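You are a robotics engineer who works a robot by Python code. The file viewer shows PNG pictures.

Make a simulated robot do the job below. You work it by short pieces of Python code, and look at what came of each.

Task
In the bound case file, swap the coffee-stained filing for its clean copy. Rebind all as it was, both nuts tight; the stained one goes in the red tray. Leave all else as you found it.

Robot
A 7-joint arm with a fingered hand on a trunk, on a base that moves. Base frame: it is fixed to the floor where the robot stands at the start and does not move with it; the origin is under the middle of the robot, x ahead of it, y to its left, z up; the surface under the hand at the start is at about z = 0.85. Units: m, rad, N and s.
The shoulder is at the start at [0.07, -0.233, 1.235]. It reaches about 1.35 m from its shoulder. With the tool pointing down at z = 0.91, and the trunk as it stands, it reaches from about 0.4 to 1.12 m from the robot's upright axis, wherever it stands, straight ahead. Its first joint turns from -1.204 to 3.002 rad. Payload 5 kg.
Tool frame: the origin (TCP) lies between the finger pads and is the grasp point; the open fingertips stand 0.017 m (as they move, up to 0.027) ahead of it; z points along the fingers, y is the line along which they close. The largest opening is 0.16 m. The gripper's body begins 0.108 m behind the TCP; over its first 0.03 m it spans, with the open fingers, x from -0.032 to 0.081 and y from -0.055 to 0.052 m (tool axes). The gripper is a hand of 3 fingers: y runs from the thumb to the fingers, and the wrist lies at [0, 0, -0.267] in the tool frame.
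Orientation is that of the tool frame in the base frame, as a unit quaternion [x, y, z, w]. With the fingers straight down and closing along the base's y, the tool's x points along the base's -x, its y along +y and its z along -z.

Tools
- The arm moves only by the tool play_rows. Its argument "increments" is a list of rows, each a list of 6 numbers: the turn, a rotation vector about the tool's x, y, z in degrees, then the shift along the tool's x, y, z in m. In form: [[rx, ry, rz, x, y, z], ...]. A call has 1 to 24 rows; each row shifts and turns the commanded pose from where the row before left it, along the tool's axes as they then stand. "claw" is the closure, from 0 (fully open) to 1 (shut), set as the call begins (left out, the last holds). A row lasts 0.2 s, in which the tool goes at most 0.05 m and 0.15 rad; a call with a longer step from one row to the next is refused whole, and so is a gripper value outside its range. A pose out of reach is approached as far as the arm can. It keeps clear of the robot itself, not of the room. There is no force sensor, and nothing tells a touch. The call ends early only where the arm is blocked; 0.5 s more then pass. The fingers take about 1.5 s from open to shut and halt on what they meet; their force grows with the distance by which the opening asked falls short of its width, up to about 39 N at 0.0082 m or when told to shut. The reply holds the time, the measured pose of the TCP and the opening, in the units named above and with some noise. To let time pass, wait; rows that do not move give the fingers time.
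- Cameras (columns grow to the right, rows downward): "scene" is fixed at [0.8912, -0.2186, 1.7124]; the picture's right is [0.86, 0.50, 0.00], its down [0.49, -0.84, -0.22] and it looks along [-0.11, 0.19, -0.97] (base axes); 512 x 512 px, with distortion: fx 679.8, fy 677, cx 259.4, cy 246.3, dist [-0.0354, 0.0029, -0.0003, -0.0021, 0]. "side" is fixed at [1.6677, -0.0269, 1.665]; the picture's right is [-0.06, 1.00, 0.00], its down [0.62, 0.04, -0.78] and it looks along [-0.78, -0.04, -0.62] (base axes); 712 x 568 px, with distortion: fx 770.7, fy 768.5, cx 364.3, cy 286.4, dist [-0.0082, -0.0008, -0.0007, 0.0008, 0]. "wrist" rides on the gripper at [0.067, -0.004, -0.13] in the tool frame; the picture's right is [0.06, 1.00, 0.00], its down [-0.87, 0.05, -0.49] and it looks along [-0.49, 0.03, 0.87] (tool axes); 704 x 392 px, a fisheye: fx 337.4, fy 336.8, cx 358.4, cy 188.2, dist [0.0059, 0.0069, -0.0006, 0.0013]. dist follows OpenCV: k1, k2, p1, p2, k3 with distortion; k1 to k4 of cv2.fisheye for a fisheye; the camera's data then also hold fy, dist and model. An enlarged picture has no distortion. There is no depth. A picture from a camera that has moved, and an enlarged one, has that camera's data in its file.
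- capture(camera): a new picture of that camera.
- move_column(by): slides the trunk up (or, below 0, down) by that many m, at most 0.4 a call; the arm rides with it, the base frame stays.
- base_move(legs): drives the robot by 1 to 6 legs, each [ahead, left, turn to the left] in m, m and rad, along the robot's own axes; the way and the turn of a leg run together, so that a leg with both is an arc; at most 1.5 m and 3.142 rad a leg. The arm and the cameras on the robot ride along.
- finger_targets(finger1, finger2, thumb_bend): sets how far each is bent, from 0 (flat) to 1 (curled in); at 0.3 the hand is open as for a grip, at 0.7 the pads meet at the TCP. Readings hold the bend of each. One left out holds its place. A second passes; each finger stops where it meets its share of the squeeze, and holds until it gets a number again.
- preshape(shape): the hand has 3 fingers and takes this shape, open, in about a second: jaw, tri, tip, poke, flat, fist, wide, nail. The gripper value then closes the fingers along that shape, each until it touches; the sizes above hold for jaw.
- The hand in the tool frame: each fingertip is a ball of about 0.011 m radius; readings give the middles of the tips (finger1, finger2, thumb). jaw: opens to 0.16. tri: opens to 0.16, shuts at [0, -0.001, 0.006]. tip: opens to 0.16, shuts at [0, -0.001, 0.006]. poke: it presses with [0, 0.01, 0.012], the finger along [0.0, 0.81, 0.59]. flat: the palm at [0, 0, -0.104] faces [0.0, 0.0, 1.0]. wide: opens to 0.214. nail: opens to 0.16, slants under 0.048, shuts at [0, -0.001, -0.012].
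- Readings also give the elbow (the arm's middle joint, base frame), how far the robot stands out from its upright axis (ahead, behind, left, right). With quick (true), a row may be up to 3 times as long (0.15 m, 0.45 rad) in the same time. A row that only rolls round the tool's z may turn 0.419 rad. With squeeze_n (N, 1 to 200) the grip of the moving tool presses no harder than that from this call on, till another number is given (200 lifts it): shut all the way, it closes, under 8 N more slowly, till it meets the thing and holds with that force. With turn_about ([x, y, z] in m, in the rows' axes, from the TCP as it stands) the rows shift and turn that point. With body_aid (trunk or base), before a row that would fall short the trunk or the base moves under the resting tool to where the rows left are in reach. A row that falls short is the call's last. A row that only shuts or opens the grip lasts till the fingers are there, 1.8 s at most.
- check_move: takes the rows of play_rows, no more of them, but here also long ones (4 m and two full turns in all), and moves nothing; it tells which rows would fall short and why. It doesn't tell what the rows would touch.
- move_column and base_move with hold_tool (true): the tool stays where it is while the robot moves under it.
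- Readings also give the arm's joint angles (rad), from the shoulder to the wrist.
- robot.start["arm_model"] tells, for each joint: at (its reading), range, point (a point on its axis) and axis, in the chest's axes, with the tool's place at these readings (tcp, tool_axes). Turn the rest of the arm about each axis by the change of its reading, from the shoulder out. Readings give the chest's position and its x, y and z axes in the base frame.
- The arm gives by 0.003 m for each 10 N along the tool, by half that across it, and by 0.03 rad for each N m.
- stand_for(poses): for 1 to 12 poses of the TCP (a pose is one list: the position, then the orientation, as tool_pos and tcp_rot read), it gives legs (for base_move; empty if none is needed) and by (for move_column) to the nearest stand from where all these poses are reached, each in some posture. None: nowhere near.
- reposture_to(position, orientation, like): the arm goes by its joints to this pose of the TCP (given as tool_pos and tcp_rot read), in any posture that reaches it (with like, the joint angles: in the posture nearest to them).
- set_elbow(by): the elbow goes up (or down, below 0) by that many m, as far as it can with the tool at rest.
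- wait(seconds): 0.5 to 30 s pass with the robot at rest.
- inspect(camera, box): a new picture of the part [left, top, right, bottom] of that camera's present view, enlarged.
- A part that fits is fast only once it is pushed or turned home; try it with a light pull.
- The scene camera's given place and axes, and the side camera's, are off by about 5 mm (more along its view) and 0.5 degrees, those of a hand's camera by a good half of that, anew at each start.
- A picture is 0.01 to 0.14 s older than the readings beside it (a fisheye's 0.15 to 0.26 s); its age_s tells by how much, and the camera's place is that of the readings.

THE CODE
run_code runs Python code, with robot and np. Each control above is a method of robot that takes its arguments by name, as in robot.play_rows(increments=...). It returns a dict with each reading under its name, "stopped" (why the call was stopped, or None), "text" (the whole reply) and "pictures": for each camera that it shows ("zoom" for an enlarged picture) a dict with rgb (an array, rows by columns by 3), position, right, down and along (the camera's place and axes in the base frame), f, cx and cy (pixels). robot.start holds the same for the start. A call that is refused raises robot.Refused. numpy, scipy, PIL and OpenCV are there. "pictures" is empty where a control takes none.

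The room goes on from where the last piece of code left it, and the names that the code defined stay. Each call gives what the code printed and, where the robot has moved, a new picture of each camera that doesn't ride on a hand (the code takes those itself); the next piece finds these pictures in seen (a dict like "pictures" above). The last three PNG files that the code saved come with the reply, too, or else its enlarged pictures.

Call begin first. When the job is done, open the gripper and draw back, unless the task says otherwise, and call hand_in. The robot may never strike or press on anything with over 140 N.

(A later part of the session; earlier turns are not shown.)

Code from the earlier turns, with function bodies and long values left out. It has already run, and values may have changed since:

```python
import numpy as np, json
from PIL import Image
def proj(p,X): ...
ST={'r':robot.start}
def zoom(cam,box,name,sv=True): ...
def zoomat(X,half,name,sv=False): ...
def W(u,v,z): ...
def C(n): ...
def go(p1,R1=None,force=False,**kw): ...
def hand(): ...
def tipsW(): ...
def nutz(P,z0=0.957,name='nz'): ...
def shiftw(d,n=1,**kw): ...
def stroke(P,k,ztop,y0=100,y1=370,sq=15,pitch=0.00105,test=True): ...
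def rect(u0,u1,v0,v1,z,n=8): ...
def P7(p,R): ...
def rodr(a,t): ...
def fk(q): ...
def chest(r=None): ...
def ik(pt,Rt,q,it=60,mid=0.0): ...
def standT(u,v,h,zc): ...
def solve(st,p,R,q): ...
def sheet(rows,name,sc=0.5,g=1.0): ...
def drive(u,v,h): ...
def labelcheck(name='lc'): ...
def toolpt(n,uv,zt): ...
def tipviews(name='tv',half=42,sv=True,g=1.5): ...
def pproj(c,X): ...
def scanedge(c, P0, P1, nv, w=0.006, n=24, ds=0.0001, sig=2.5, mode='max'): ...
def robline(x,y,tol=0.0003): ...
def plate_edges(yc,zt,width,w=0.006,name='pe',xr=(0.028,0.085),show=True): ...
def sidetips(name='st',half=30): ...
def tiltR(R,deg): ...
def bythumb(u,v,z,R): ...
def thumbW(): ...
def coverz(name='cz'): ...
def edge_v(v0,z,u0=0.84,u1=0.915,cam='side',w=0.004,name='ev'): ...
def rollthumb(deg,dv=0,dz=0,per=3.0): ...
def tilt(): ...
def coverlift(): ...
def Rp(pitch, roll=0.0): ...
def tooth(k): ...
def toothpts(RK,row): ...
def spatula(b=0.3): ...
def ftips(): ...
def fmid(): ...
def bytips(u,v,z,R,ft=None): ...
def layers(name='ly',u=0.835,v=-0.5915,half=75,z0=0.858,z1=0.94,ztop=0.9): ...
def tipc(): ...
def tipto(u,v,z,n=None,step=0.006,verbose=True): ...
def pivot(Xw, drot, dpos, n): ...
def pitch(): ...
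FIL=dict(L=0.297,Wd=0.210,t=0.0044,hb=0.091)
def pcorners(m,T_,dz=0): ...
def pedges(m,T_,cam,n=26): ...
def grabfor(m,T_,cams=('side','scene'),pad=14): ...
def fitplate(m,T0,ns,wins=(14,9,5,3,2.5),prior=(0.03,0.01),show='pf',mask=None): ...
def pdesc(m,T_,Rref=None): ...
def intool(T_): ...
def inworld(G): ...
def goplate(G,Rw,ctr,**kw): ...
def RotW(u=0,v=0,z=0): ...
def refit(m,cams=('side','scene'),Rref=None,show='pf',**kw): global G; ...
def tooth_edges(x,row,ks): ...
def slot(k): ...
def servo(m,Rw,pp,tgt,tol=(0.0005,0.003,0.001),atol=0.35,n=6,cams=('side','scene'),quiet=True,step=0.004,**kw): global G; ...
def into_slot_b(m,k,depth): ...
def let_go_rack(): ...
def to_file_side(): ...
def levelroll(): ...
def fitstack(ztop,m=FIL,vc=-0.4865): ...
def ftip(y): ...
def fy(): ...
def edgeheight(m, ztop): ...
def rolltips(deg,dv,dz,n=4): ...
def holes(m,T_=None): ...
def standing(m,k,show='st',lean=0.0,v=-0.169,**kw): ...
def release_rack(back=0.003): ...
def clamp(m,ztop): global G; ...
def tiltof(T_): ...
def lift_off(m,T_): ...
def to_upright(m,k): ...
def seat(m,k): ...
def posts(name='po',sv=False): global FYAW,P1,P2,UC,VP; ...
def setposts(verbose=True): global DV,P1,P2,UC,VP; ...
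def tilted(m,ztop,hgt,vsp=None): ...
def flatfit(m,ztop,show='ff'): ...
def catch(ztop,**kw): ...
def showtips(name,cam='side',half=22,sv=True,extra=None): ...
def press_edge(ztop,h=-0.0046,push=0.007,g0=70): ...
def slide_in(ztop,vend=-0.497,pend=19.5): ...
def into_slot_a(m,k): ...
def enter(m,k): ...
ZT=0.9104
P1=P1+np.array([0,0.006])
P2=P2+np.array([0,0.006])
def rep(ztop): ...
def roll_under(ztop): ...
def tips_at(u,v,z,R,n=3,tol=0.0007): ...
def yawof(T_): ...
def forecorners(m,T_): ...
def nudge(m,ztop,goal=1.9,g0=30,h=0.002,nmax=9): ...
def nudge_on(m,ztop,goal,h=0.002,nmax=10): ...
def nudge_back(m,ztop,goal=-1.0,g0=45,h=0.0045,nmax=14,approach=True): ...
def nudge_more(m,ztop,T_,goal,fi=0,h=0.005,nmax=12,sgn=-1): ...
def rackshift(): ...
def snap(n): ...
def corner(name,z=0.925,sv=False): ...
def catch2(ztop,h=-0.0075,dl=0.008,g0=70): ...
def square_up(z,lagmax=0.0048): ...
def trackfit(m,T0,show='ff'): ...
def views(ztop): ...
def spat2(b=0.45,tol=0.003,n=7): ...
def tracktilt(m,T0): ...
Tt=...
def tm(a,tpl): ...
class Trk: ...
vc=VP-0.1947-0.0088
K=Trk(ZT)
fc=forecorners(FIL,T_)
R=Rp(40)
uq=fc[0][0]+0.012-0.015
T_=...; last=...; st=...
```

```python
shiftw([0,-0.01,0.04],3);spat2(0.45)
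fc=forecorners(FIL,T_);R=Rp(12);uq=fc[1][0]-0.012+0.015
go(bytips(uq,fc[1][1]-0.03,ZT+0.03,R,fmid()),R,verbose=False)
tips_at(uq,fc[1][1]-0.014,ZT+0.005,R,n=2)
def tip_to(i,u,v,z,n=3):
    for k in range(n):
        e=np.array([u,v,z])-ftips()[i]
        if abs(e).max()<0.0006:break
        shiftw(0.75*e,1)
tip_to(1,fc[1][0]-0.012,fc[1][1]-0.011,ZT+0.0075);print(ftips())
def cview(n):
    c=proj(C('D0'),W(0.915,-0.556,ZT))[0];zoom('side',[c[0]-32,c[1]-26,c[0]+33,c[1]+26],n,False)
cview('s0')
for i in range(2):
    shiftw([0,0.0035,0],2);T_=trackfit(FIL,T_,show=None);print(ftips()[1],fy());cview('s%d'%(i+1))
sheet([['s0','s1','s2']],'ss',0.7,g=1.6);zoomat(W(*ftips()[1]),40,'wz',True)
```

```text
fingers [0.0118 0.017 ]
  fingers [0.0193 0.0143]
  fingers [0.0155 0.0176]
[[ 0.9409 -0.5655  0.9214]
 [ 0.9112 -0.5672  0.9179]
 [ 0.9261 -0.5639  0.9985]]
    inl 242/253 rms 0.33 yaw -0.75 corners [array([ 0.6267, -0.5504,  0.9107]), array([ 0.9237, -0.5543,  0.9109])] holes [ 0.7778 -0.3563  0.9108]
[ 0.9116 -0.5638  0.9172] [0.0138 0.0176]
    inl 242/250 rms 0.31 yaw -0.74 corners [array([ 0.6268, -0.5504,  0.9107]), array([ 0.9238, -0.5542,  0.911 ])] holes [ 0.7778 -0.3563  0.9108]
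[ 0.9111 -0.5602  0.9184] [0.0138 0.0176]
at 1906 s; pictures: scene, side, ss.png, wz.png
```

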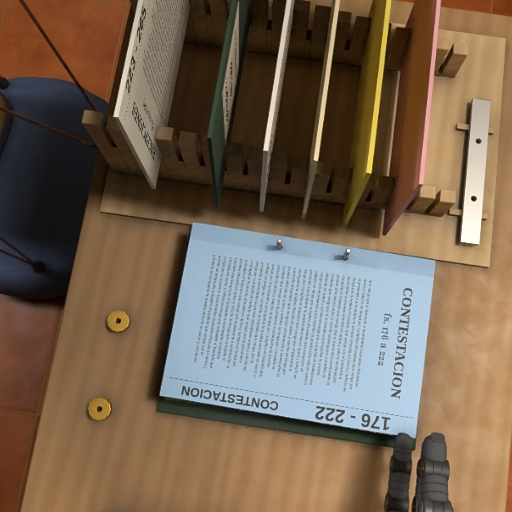

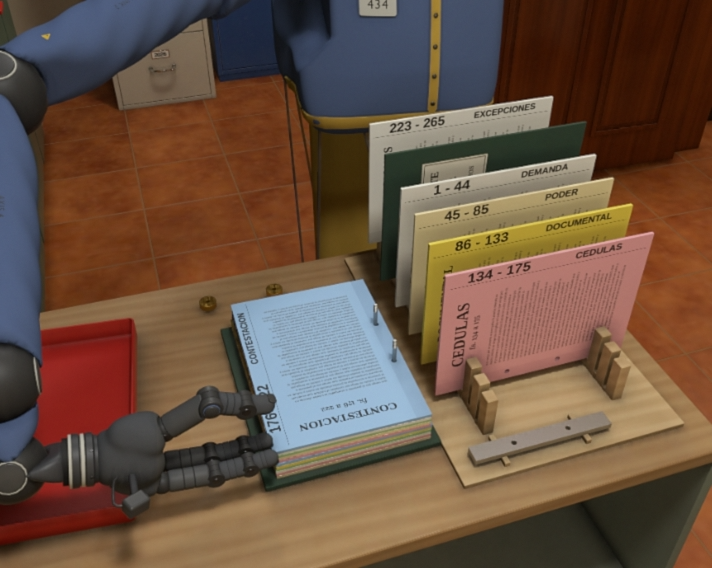

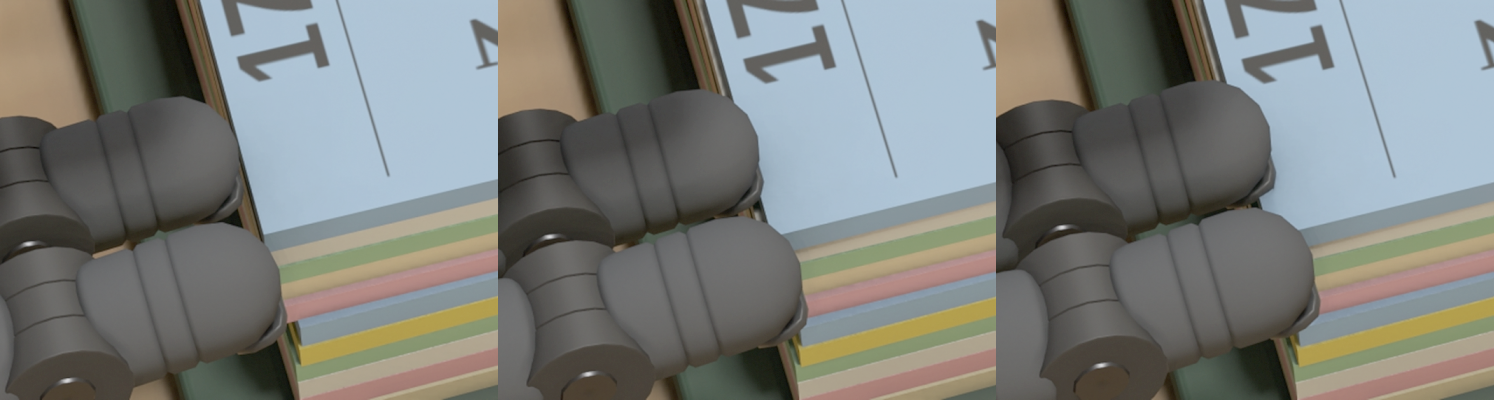

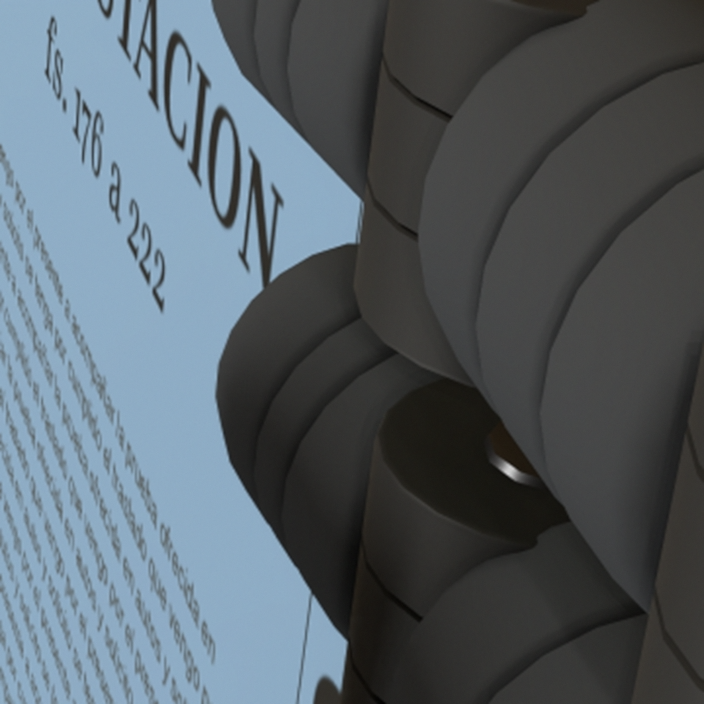

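```python
shiftw([0,-0.018,0.006],4);shiftw([0,-0.005,0.025],3)
T_=trackfit(FIL,T_,show=None);fc=forecorners(FIL,T_);R=Rp(42);uq=fc[1][0]-0.011+0.015
go(bytips(uq,fc[1][1]-0.03,ZT+0.03,R,fmid()),R,verbose=False)
tips_at(uq,fc[1][1]-0.016,ZT+0.003,R,n=2)
tip_to(1,fc[1][0]-0.011,fc[1][1]-0.010,ZT+0.005);print(ftips())
def push_top(ztop,T_,n,h=0.005,goal=1.5):
    names=[];last=yawof(T_);st=0
    for i in range(n):
        z=ftips()[1][2];shiftw([0,0.0018,float(np.clip(0.5*(ztop+h-z),-0.0004,0.001))],2);T_=trackfit(FIL,T_,show=None);y=yawof(T_);print(ftips()[1],fy());cview('s%d'%i);names.append('s%d'%i)
        st=st+1 if (i>1 and y-last<0.05) else 0;last=y
        if y>goal or st>=2:break
    k=[names[0],names[len(names)//2],names[-1]];sheet([k],'ss',0.7,g=1.6);return T_
T_=push_top(ZT,T_,6);views(ZT)
```

```text
inl 244/259 rms 0.30 yaw -0.73 corners [array([ 0.6268, -0.5504,  0.9107]), array([ 0.9238, -0.5542,  0.911 ])] holes [ 0.7778 -0.3563  0.9108]
[[ 0.9422 -0.561   0.9173]
 [ 0.9125 -0.5643  0.9151]
 [ 0.9271 -0.5206  0.983 ]]
    inl 240/256 rms 0.29 yaw -0.72 corners [array([ 0.6268, -0.5504,  0.9107]), array([ 0.9238, -0.5542,  0.9111])] holes [ 0.7778 -0.3563  0.9108]
[ 0.9118 -0.5632  0.9171] [0.0138 0.0176]
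    inl 240/254 rms 0.32 yaw -0.57 corners [array([ 0.6271, -0.5507,  0.9107]), array([ 0.9241, -0.5537,  0.911 ])] holes [ 0.7775 -0.3562  0.9107]
[ 0.9114 -0.5624  0.9148] [0.0138 0.0176]
    inl 238/253 rms 0.32 yaw -0.33 corners [array([ 0.6275, -0.5512,  0.9108]), array([ 0.9245, -0.5529,  0.9111])] holes [ 0.7772 -0.356   0.9107]
[ 0.9107 -0.5604  0.9163] [0.0138 0.0176]
    inl 235/252 rms 0.31 yaw 0.22 corners [array([ 0.6288, -0.5524,  0.9106]), array([ 0.9258, -0.5512,  0.911 ])] holes [ 0.7765 -0.3558  0.9107]
[ 0.9114 -0.5581  0.9152] [0.0138 0.0176]
    inl 238/250 rms 0.31 yaw 0.67 corners [array([ 0.6303, -0.5537,  0.9106]), array([ 0.9272, -0.5503,  0.9109])] holes [ 0.7765 -0.356   0.9106]
[ 0.9117 -0.5572  0.9141] [0.0138 0.0193]
    inl 234/247 rms 0.30 yaw 0.94 corners [array([ 0.6311, -0.5546,  0.9106]), array([ 0.9281, -0.5497,  0.9108])] holes [ 0.7764 -0.3562  0.9105]
[ 0.9113 -0.5553  0.9144] [0.0138 0.0197]
at 1925 s; pictures: scene, side, ss.png, cs.png
```

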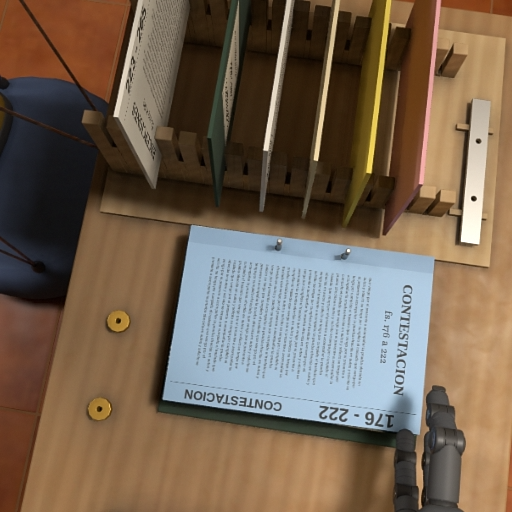

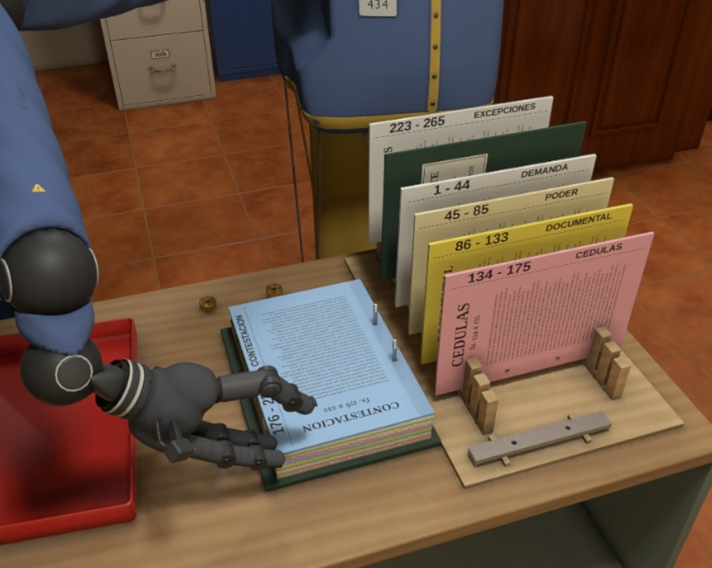

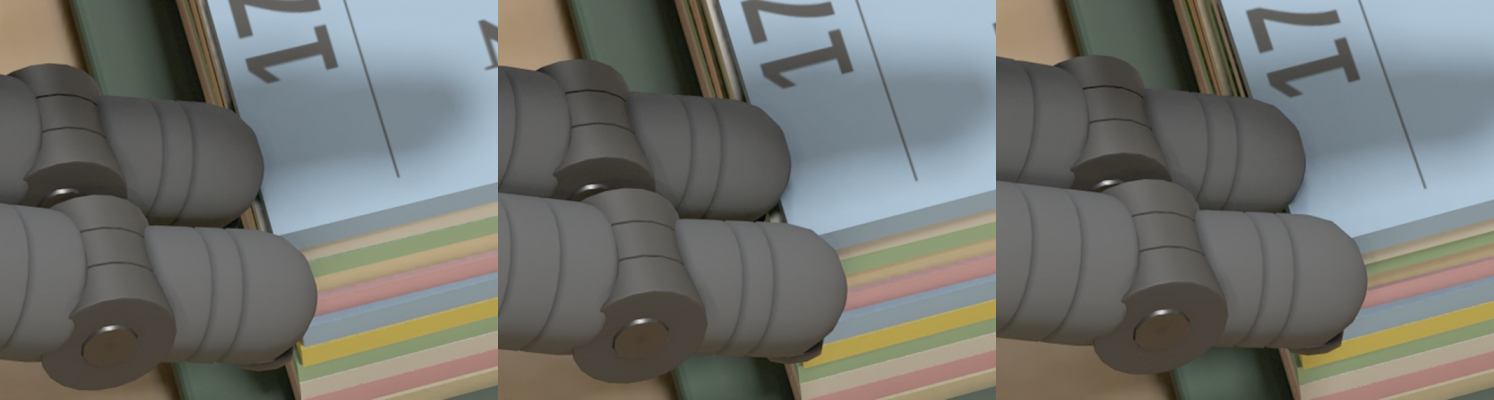

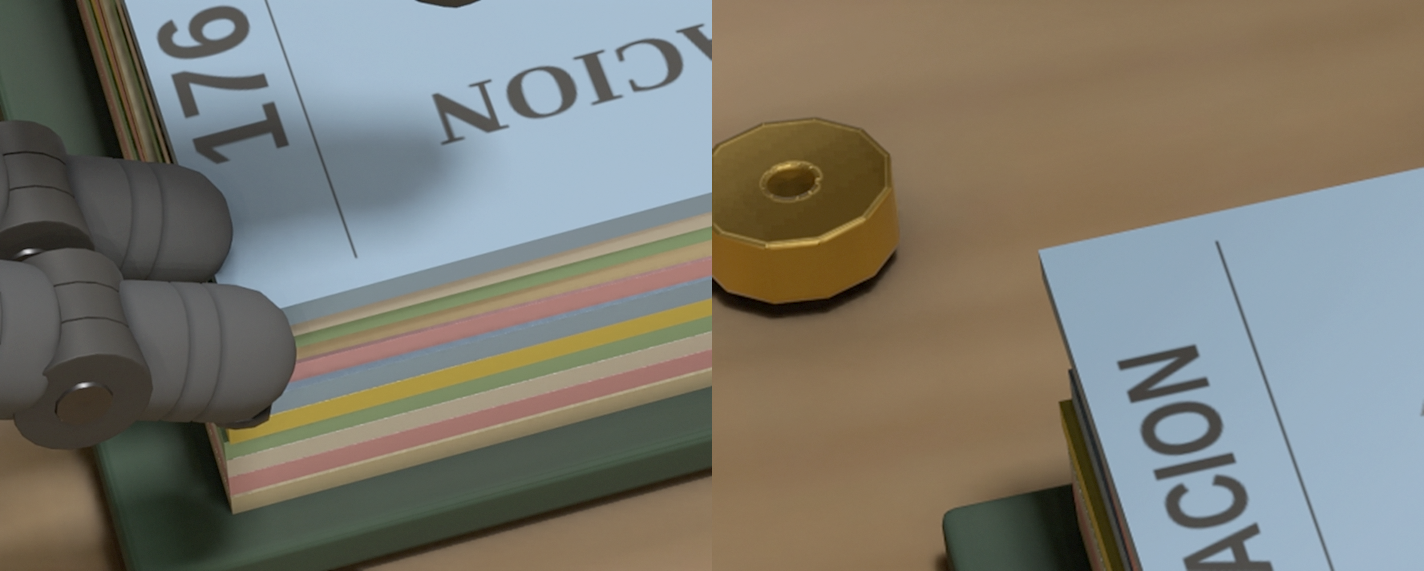

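```python
shiftw([0,-0.03,0.003],5);T_=trackfit(FIL,T_,show=None)
def cz(n='cz',sv=True):
    c=proj(C('D0'),W(0.924,-0.552,ZT-0.012))[0];zoom('side',[c[0]-20,c[1]-18,c[0]+25,c[1]+18],n,False)
    a=((np.asarray(C(n)['rgb'])/255.)**0.7*255).astype(np.uint8);Image.fromarray(a).save(n+'.png')
cz()
c=proj(C('S0'),W(0.924,-0.55,ZT))[0];zoom('scene',[c[0]-25,c[1]-30,c[0]+15,c[1]+10],'sz',True)
c=proj(C('S0'),W(0.628,-0.345,ZT))[0];zoom('scene',[c[0]-15,c[1]-15,c[0]+25,c[1]+25],'sz2',True)
```

```text
inl 234/253 rms 0.30 yaw 1.01 corners [array([ 0.6314, -0.5549,  0.9107]), array([ 0.9284, -0.5497,  0.911 ])] holes [ 0.7764 -0.3563  0.9107]
at 1927 s; pictures: scene, side, cz.png, sz.png, sz2.png
```

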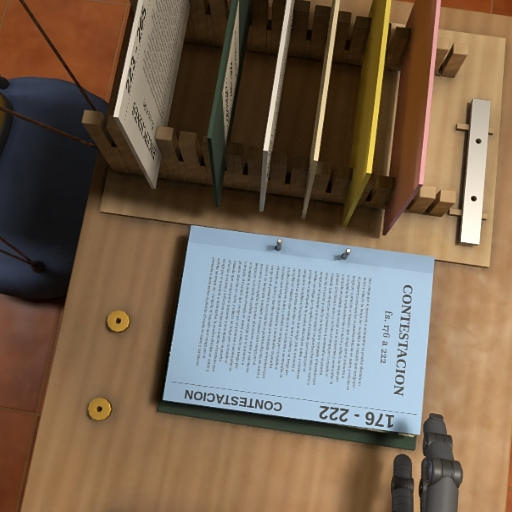

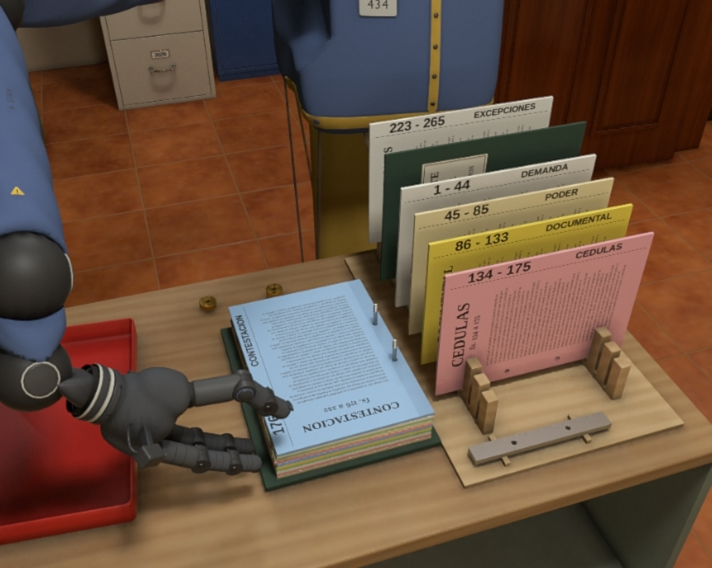

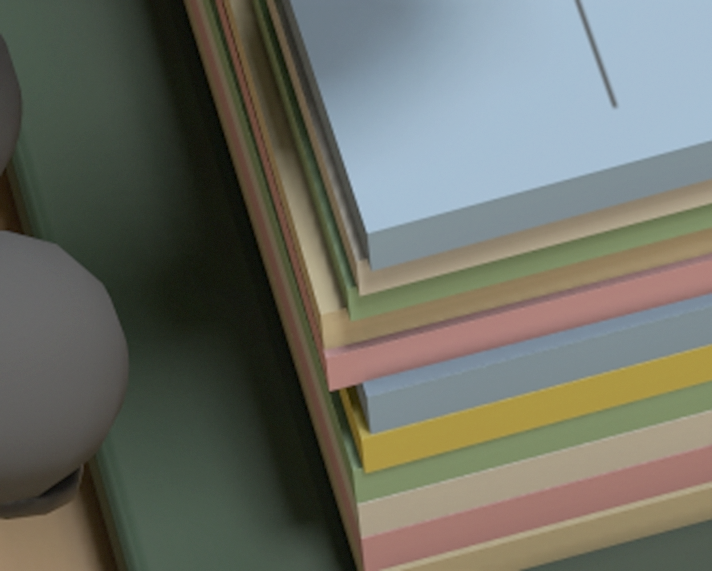

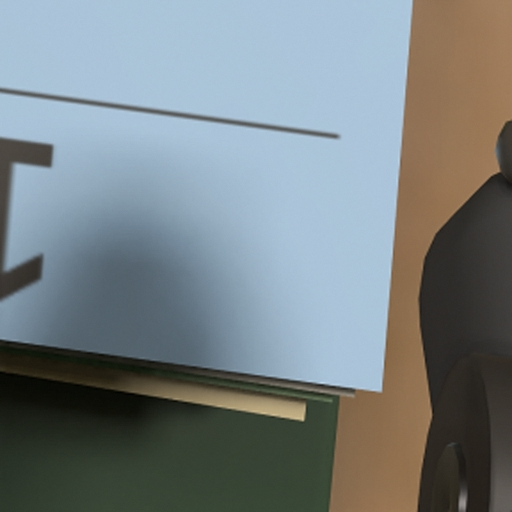

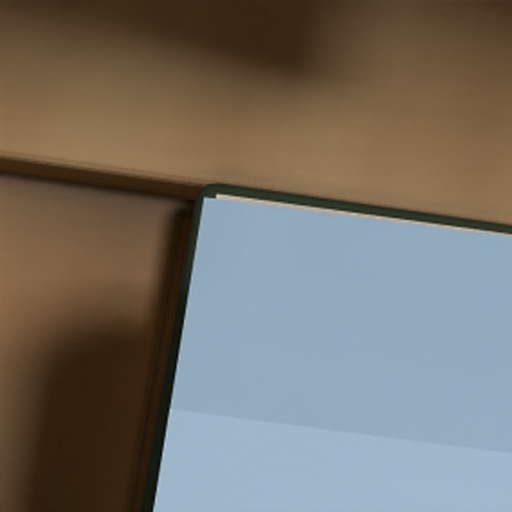

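```python
spat2(0.45);setposts();fc=forecorners(FIL,T_);R=Rp(40);uq=fc[1][0]-0.014+0.015
go(bytips(uq,-0.578,ZT-0.008,R,fmid()),R,verbose=False)
tip_to(1,fc[1][0]-0.014,-0.5665,ZT-0.0115);print(ftips());last=yawof(T_);st=0
for i in range(12):
    z=ftips()[1][2];shiftw([0,0.0015,float(np.clip(0.5*(ZT-0.0105-z),-0.0003,0.0008))],2);T_=trackfit(FIL,T_,show=None);y=yawof(T_);o=np.array(posts())[:,:2];print(ftips()[1],fy())
    st=st+1 if (y>1.4 and y-last<0.05) else 0;last=y
    if st>=3 or abs(o-np.array([P1,P2])).max()>0.0004:break
shiftw([0,-0.03,0.002],5);cz()
```

```text
fingers [0.0187 0.0189]
posts [[0.738, -0.3573, 0.95], [0.8176, -0.3571, 0.95]] dist 0.07966009293316978
[[ 0.9433 -0.5664  0.9001]
 [ 0.914  -0.5664  0.9   ]
 [ 0.9288 -0.5244  0.9713]]
    inl 240/254 rms 0.31 yaw 1.01 corners [array([ 0.6314, -0.5549,  0.9107]), array([ 0.9283, -0.5497,  0.9109])] holes [ 0.7764 -0.3563  0.9107]
posts [[0.738, -0.3573, 0.95], [0.8176, -0.3571, 0.95]] dist 0.07966009293316978
[ 0.9152 -0.5668  0.8995] [0.0187 0.0189]
    inl 241/255 rms 0.32 yaw 1.02 corners [array([ 0.6314, -0.5549,  0.9107]), array([ 0.9284, -0.5497,  0.9109])] holes [ 0.7764 -0.3563  0.9107]
posts [[0.738, -0.3573, 0.95], [0.8176, -0.3571, 0.95]] dist 0.07966009293316978
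[ 0.915  -0.5662  0.8993] [0.0187 0.0189]
    inl 242/257 rms 0.32 yaw 1.01 corners [array([ 0.6314, -0.5549,  0.9107]), array([ 0.9283, -0.5496,  0.9109])] holes [ 0.7764 -0.3563  0.9107]
posts [[0.738, -0.3573, 0.95], [0.8176, -0.3571, 0.95]] dist 0.07966009293316978
[ 0.9138 -0.5632  0.8992] [0.0187 0.0189]
    inl 237/256 rms 0.30 yaw 1.04 corners [array([ 0.6315, -0.555 ,  0.9108]), array([ 0.9285, -0.5496,  0.911 ])] holes [ 0.7764 -0.3563  0.9106]
posts [[0.738, -0.3573, 0.95], [0.8176, -0.3571, 0.95]] dist 0.07966009293316978
[ 0.9151 -0.5627  0.8996] [0.0187 0.0189]
    inl 237/255 rms 0.30 yaw 1.05 corners [array([ 0.6315, -0.555 ,  0.9107]), array([ 0.9285, -0.5496,  0.9109])] holes [ 0.7764 -0.3563  0.9106]
posts [[0.738, -0.3573, 0.95], [0.8176, -0.3571, 0.95]] dist 0.07966009293316978
[ 0.9141 -0.5615  0.8996] [0.0187 0.0189]
    inl 237/254 rms 0.29 yaw 1.31 corners [array([ 0.6325, -0.5558,  0.9106]), array([ 0.9294, -0.5491,  0.9108])] holes [ 0.7764 -0.3565  0.9106]
posts [[0.738, -0.3573, 0.95], [0.8176, -0.3571, 0.95]] dist 0.07966009293316978
[ 0.9148 -0.56    0.9017] [0.0187 0.0189]
    inl 238/255 rms 0.29 yaw 1.48 corners [array([ 0.6332, -0.5564,  0.9107]), array([ 0.9301, -0.5487,  0.911 ])] holes [ 0.7765 -0.3566  0.9107]
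posts [[0.738, -0.3573, 0.95], [0.8176, -0.3571, 0.95]] dist 0.07966009293316978
[ 0.9155 -0.5599  0.9029] [0.0187 0.0187]
    inl 235/255 rms 0.28 yaw 1.58 corners [array([ 0.6335, -0.5567,  0.9107]), array([ 0.9304, -0.5485,  0.9109])] holes [ 0.7765 -0.3567  0.9107]
posts [[0.738, -0.3573, 0.95], [0.8176, -0.3571, 0.95]] dist 0.07966009293316978
[ 0.9149 -0.5582  0.8996] [0.0187 0.0195]
    inl 241/256 rms 0.30 yaw 1.59 corners [array([ 0.6335, -0.5567,  0.9107]), array([ 0.9304, -0.5485,  0.9108])] holes [ 0.7765 -0.3567  0.9107]
posts [[0.738, -0.3573, 0.95], [0.8176, -0.3571, 0.95]] dist 0.07966009293316978
[ 0.9144 -0.5586  0.901 ] [0.0187 0.0195]
    inl 240/256 rms 0.31 yaw 1.58 corners [array([ 0.6335, -0.5567,  0.9107]), array([ 0.9304, -0.5485,  0.9109])] holes [ 0.7766 -0.3567  0.9107]
posts [[0.738, -0.3573, 0.95], [0.8176, -0.3571, 0.95]] dist 0.07966009293316978
[ 0.9148 -0.5604  0.8987] [0.0187 0.0224]
    inl 240/256 rms 0.29 yaw 1.57 corners [array([ 0.6335, -0.5567,  0.9106]), array([ 0.9303, -0.5485,  0.9108])] holes [ 0.7765 -0.3567  0.9107]
posts [[0.738, -0.3573, 0.95], [0.8176, -0.3571, 0.95]] dist 0.07966009293316978
[ 0.9146 -0.5595  0.9003] [0.0187 0.0224]
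at 1949 s; pictures: scene, side, cz.png
```

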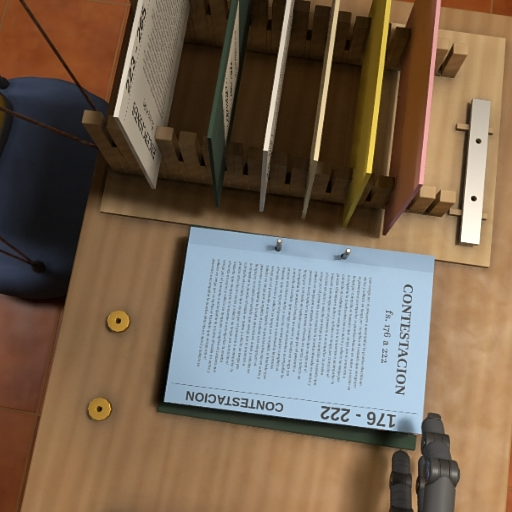

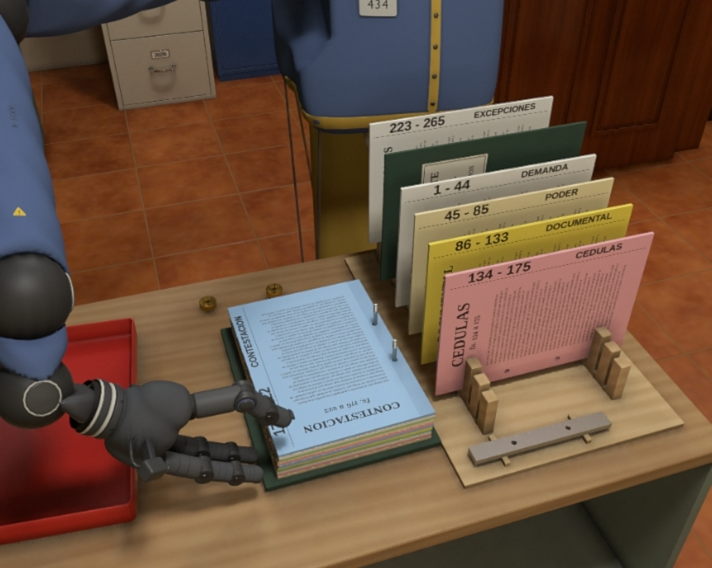

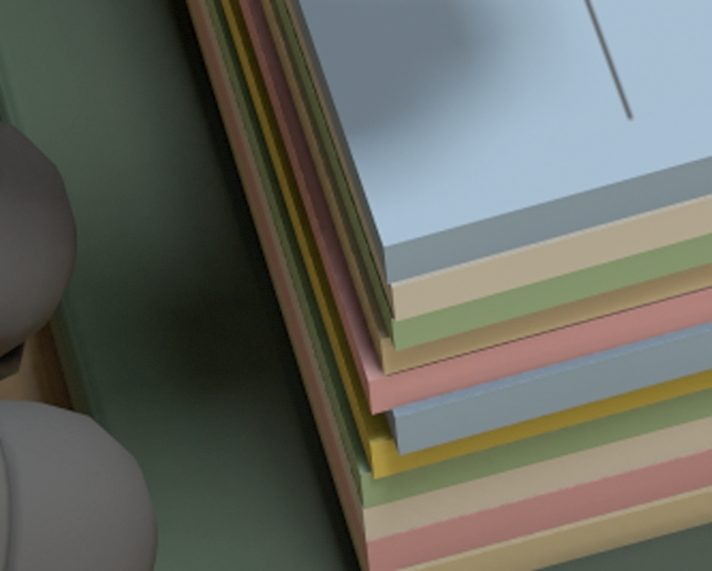

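```python
shiftw([0,-0.005,0.04],3)
fc=forecorners(FIL,T_);R=Rp(25);uq=fc[0][0]+0.011-0.015
go(bytips(uq,fc[0][1]-0.03,ZT+0.03,R,fmid()),R,verbose=False);print(fy())
tips_at(uq,fc[0][1]-0.016,ZT+0.004,R,n=1)
tip_to(0,fc[0][0]+0.011,fc[0][1]-0.0115,ZT+0.0068);print(ftips())
def nview(n):
    c=proj(C('D0'),W(0.642,-0.556,ZT))[0];zoom('side',[c[0]-22,c[1]-20,c[0]+23,c[1]+16],n,False)
def push_top0(ztop,T_,n,h,goal=-1.2):
    names=[];last=yawof(T_);st=0
    for i in range(n):
        z=ftips()[0][2];shiftw([0,0.0018,float(np.clip(0.4*(ztop+h-z),-0.0004,0.0005))],2);T_=trackfit(FIL,T_,show=None);y=yawof(T_);print(ftips()[0],fy());nview('s%d'%i);names.append('s%d'%i)
        st=st+1 if (i>1 and last-y<0.05) else 0;last=y
        if y<goal or st>=2:break
    k=[names[0],names[len(names)//2],names[-1]];sheet([k],'ss',0.7,g=1.6);return T_
T_=push_top0(ZT,T_,5,0.0068);cz()
```

```text
[0.0187 0.0184]
[[ 0.6452 -0.5681  0.9177]
 [ 0.6154 -0.5677  0.918 ]
 [ 0.6306 -0.5466  0.9975]]
    inl 246/260 rms 0.31 yaw 1.49 corners [array([ 0.6332, -0.5565,  0.9107]), array([ 0.9301, -0.5487,  0.9112])] holes [ 0.7766 -0.3567  0.9107]
[ 0.6454 -0.565   0.9181] [0.0187 0.0184]
    inl 244/260 rms 0.30 yaw 1.49 corners [array([ 0.6332, -0.5565,  0.9107]), array([ 0.9301, -0.5487,  0.9111])] holes [ 0.7765 -0.3567  0.9107]
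[ 0.6443 -0.564   0.9167] [0.0187 0.0184]
    inl 239/260 rms 0.29 yaw 1.19 corners [array([ 0.6326, -0.5554,  0.9108]), array([ 0.9295, -0.5492,  0.9111])] holes [ 0.777  -0.3564  0.9107]
[ 0.6442 -0.5618  0.9184] [0.0187 0.0184]
    inl 237/260 rms 0.27 yaw 0.56 corners [array([ 0.6316, -0.5533,  0.9108]), array([ 0.9285, -0.5504,  0.9112])] holes [ 0.7781 -0.3559  0.9107]
[ 0.6446 -0.5604  0.9163] [0.0187 0.0184]
    inl 236/260 rms 0.29 yaw 0.23 corners [array([ 0.6308, -0.5522,  0.9109]), array([ 0.9278, -0.551 ,  0.9111])] holes [ 0.7785 -0.3556  0.9106]
[ 0.6446 -0.5598  0.917 ] [0.0187 0.0184]
at 1965 s; pictures: scene, side, ss.png, cz.png
```

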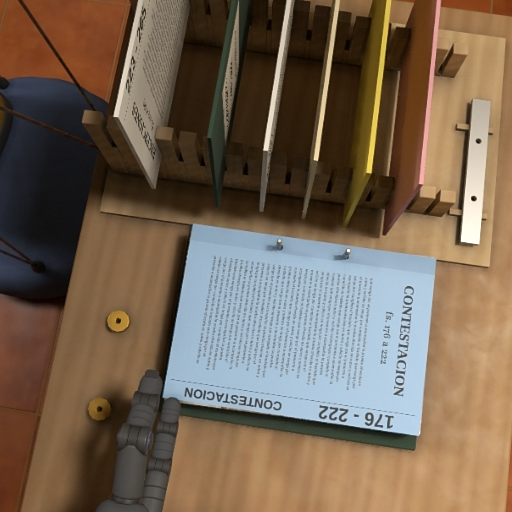

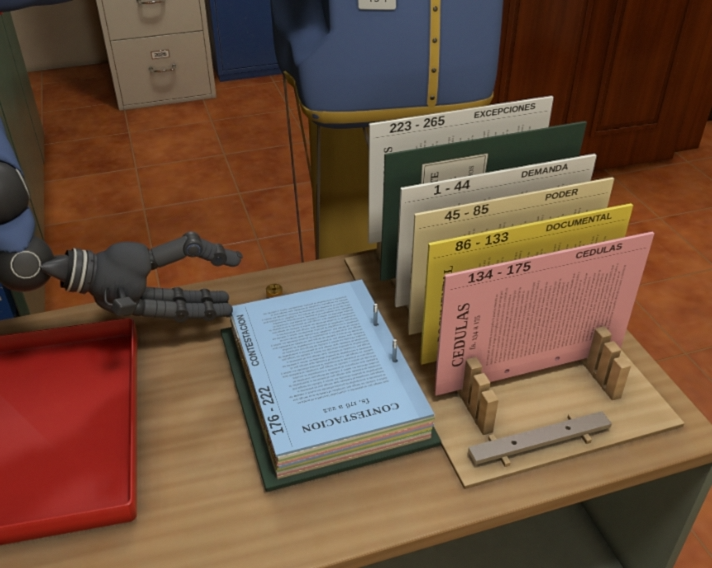

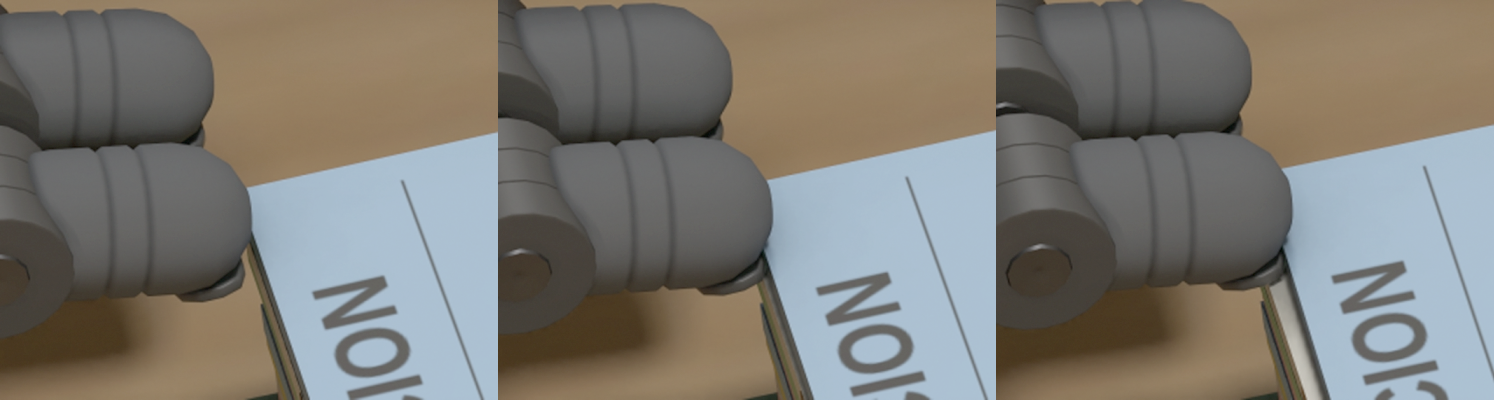

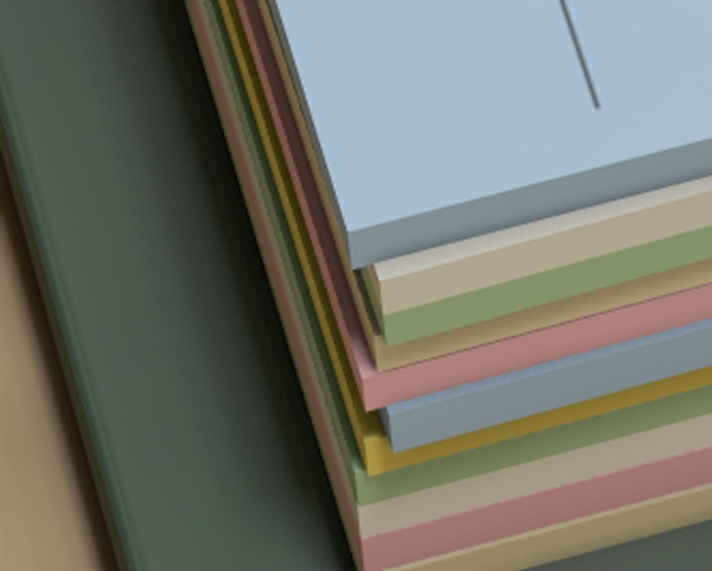

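```python
def push_more0(ztop,T_,n,h,goal=-1.2):
    names=[];last=yawof(T_);st=0
    for i in range(n):
        z=ftips()[0][2];shiftw([0,0.0015,float(np.clip(0.4*(ztop+h-z),-0.0004,0.0005))],2);T_=trackfit(FIL,T_,show=None);y=yawof(T_);print(ftips()[0],fy());nview('s%d'%i);names.append('s%d'%i)
        st=st+1 if (last-y<0.05) else 0;last=y
        if y<goal or st>=3:break
    k=[names[0],names[len(names)//2],names[-1]];sheet([k],'ss',0.7,g=1.6);return T_
T_=push_more0(ZT,T_,6,0.0065);cz();o=posts()
```

```text
inl 240/260 rms 0.31 yaw 0.12 corners [array([ 0.6304, -0.5518,  0.9107]), array([ 0.9274, -0.5512,  0.911 ])] holes [ 0.7784 -0.3555  0.9105]
[ 0.6447 -0.5592  0.917 ] [0.0187 0.0184]
    inl 239/260 rms 0.34 yaw 0.06 corners [array([ 0.6301, -0.5517,  0.9106]), array([ 0.9271, -0.5514,  0.911 ])] holes [ 0.7784 -0.3555  0.9105]
[ 0.6446 -0.559   0.9169] [0.0187 0.0184]
    inl 242/260 rms 0.32 yaw -0.02 corners [array([ 0.6299, -0.5515,  0.9107]), array([ 0.9269, -0.5516,  0.911 ])] holes [ 0.7785 -0.3556  0.9105]
[ 0.644  -0.5579  0.9173] [0.0197 0.0184]
    inl 252/260 rms 0.33 yaw -0.05 corners [array([ 0.6298, -0.5514,  0.9105]), array([ 0.9268, -0.5517,  0.9109])] holes [ 0.7785 -0.3556  0.9106]
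[ 0.644  -0.5579  0.9166] [0.0197 0.0184]
    inl 250/260 rms 0.36 yaw -0.15 corners [array([ 0.6295, -0.5513,  0.9105]), array([ 0.9265, -0.552 ,  0.911 ])] holes [ 0.7786 -0.3556  0.9106]
[ 0.644  -0.5577  0.9167] [0.0197 0.0184]
    inl 243/260 rms 0.36 yaw -0.23 corners [array([ 0.6293, -0.5511,  0.9105]), array([ 0.9263, -0.5523,  0.911 ])] holes [ 0.7786 -0.3557  0.9106]
[ 0.6431 -0.5573  0.9161] [0.0208 0.0184]
posts [[0.7379, -0.3572, 0.95], [0.8176, -0.357, 0.95]] dist 0.07966218021725098
at 1971 s; pictures: scene, side, ss.png, cz.png
```

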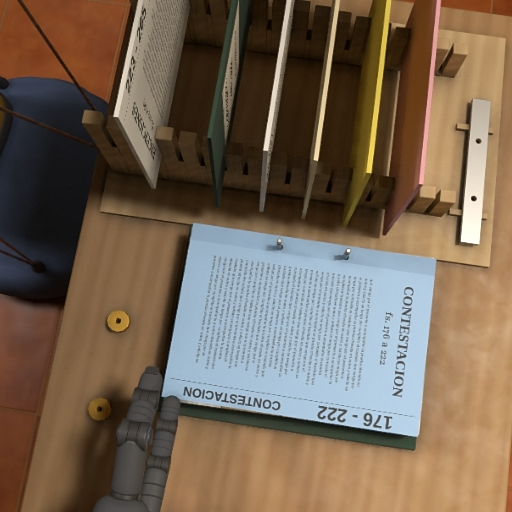

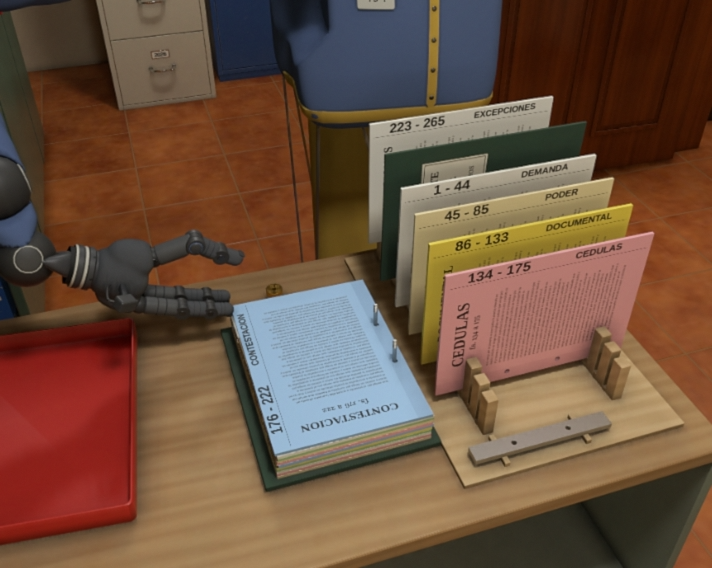

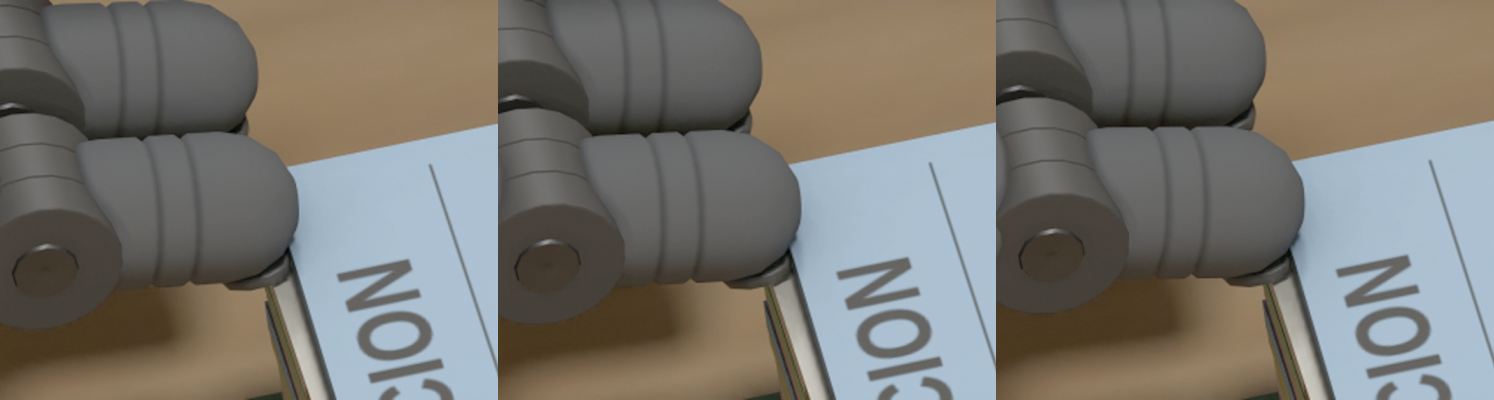

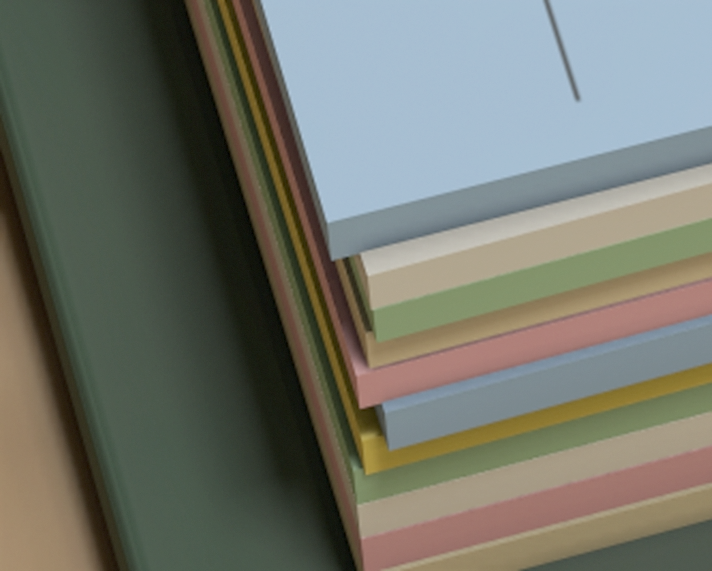

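```python
names=[]
for i in range(4):
    shiftw([0,0,0.0008],1);T_=trackfit(FIL,T_,show=None);print(ftips()[0],fy());nview('s%d'%i);names.append('s%d'%i)
    if yawof(T_)<-0.9 or ftips()[0][2]>ZT+0.0095:break
sheet([[names[0],names[-1]]],'ss',0.7,g=1.6);cz();o=posts()
```

```text
inl 240/260 rms 0.33 yaw -0.3 corners [array([ 0.629 , -0.551 ,  0.9104]), array([ 0.926 , -0.5525,  0.9109])] holes [ 0.7785 -0.3557  0.9106]
[ 0.6455 -0.5574  0.9175] [0.0208 0.0184]
    inl 247/259 rms 0.34 yaw -0.35 corners [array([ 0.6288, -0.5509,  0.9104]), array([ 0.9258, -0.5527,  0.9109])] holes [ 0.7785 -0.3558  0.9106]
[ 0.644  -0.5572  0.9183] [0.0208 0.0184]
    inl 246/260 rms 0.34 yaw -0.46 corners [array([ 0.6285, -0.5506,  0.9105]), array([ 0.9255, -0.553 ,  0.911 ])] holes [ 0.7786 -0.3558  0.9106]
[ 0.6439 -0.5573  0.9182] [0.0215 0.0184]
    inl 238/260 rms 0.31 yaw -0.49 corners [array([ 0.6283, -0.5506,  0.9105]), array([ 0.9253, -0.5531,  0.9109])] holes [ 0.7785 -0.3559  0.9106]
[ 0.6431 -0.5565  0.9181] [0.0215 0.0184]
posts [[0.738, -0.3572, 0.95], [0.8177, -0.357, 0.95]] dist 0.07966176656896987
at 1975 s; pictures: scene, side, ss.png, cz.png
```

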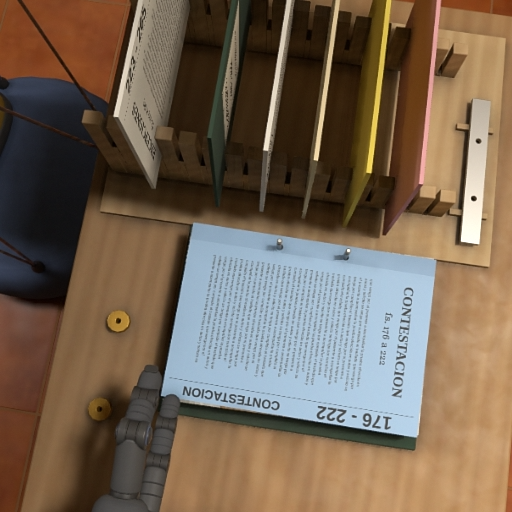

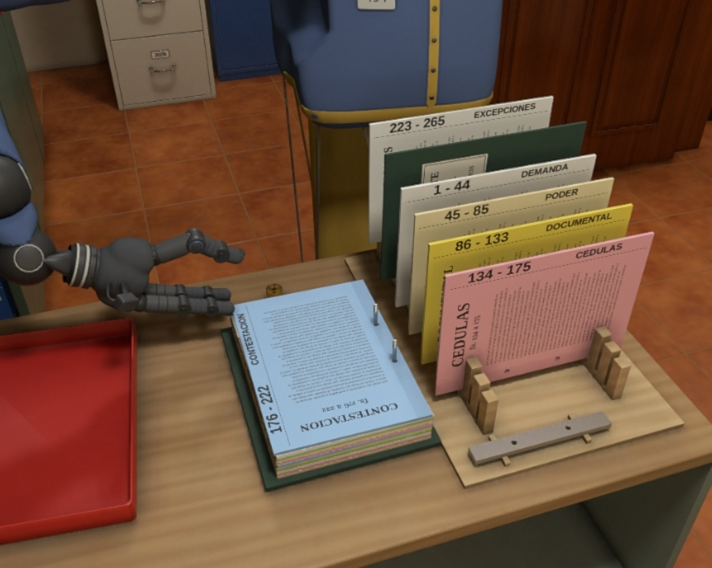

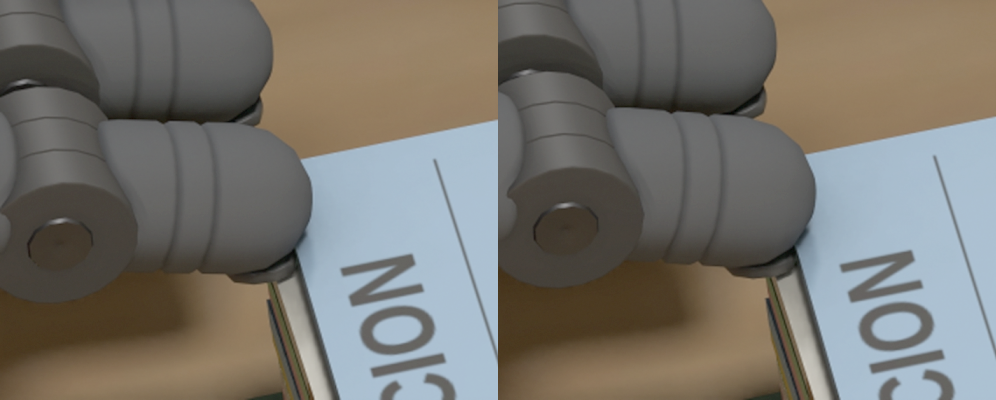

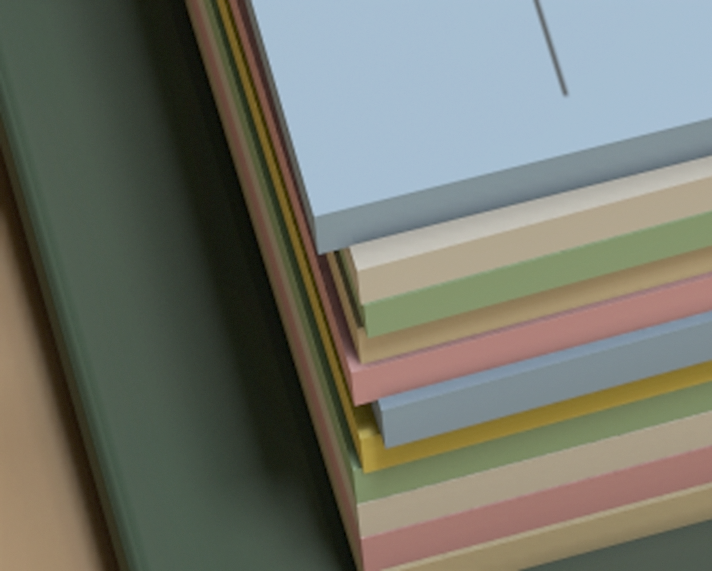

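```python
shiftw([0,-0.02,0.0],5);shiftw([0,-0.005,0.03],3);T_=trackfit(FIL,T_,show=None);fc=forecorners(FIL,T_);cz('cz0',False)
R=Rp(28);uq=fc[1][0]+0.020+0.015
go(bytips(uq,fc[1][1]+0.010,ZT+0.035,R,fmid()),R,verbose=False);print(fy())
tip_to(1,fc[1][0]+0.018,fc[1][1]+0.010,ZT+0.004,n=2)
tip_to(1,fc[1][0]+0.0125,fc[1][1]+0.010,ZT+0.0066);print(ftips())
names=[];last=yawof(T_);st=0
for i in range(7):
    z=ftips()[1][2];shiftw([-0.0018,0,float(np.clip(0.4*(ZT+0.0066-z),-0.0003,0.0005))],2);T_=trackfit(FIL,T_,show=None);y=yawof(T_);print(ftips()[1],fy())
    st=st+1 if (i>2 and last-y<0.05) else 0;last=y
    if y<-1.15 or st>=2:break
shiftw([0.016,0,0.002],4);shiftw([0,-0.05,0.01],5);T_=trackfit(FIL,T_,show=None);cz()
```

```text
inl 249/260 rms 0.33 yaw -0.37 corners [array([ 0.6288, -0.5509,  0.9109]), array([ 0.9257, -0.5528,  0.9112])] holes [ 0.7785 -0.3558  0.9107]
[0.0214 0.0184]
[[ 0.9689 -0.5448  0.9149]
 [ 0.9384 -0.5426  0.9171]
 [ 0.9535 -0.5168  0.9953]]
    inl 233/250 rms 0.31 yaw -0.4 corners [array([ 0.6286, -0.5508,  0.9108]), array([ 0.9256, -0.5529,  0.9112])] holes [ 0.7785 -0.3559  0.9106]
[ 0.9368 -0.5432  0.9177] [0.0214 0.0184]
    inl 242/252 rms 0.35 yaw -0.41 corners [array([ 0.6286, -0.5508,  0.9108]), array([ 0.9256, -0.5529,  0.9111])] holes [ 0.7785 -0.3559  0.9107]
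[ 0.9361 -0.5419  0.918 ] [0.0214 0.0184]
    inl 236/250 rms 0.33 yaw -0.49 corners [array([ 0.6282, -0.5507,  0.9107]), array([ 0.9252, -0.5532,  0.911 ])] holes [ 0.7784 -0.3559  0.9107]
[ 0.9332 -0.5438  0.9176] [0.0214 0.0184]
    inl 231/250 rms 0.35 yaw -0.81 corners [array([ 0.6259, -0.55  ,  0.9106]), array([ 0.9229, -0.5542,  0.9109])] holes [ 0.7772 -0.3561  0.9107]
[ 0.9322 -0.5439  0.918 ] [0.0214 0.0183]
    inl 225/249 rms 0.32 yaw -0.88 corners [array([ 0.6251, -0.5499,  0.9106]), array([ 0.9221, -0.5544,  0.9109])] holes [ 0.7766 -0.3562  0.9107]
[ 0.9306 -0.5442  0.9166] [0.0214 0.0183]
    inl 234/252 rms 0.36 yaw -1.35 corners [array([ 0.6236, -0.5489,  0.9106]), array([ 0.9205, -0.5559,  0.9109])] holes [ 0.7767 -0.3565  0.9108]
[ 0.929  -0.5432  0.9176] [0.0214 0.0183]
    inl 240/254 rms 0.35 yaw -1.29 corners [array([ 0.6237, -0.5491,  0.9108]), array([ 0.9206, -0.5558,  0.9111])] holes [ 0.7766 -0.3565  0.9108]
at 1996 s; pictures: scene, side, cz0.png, cz.png
```

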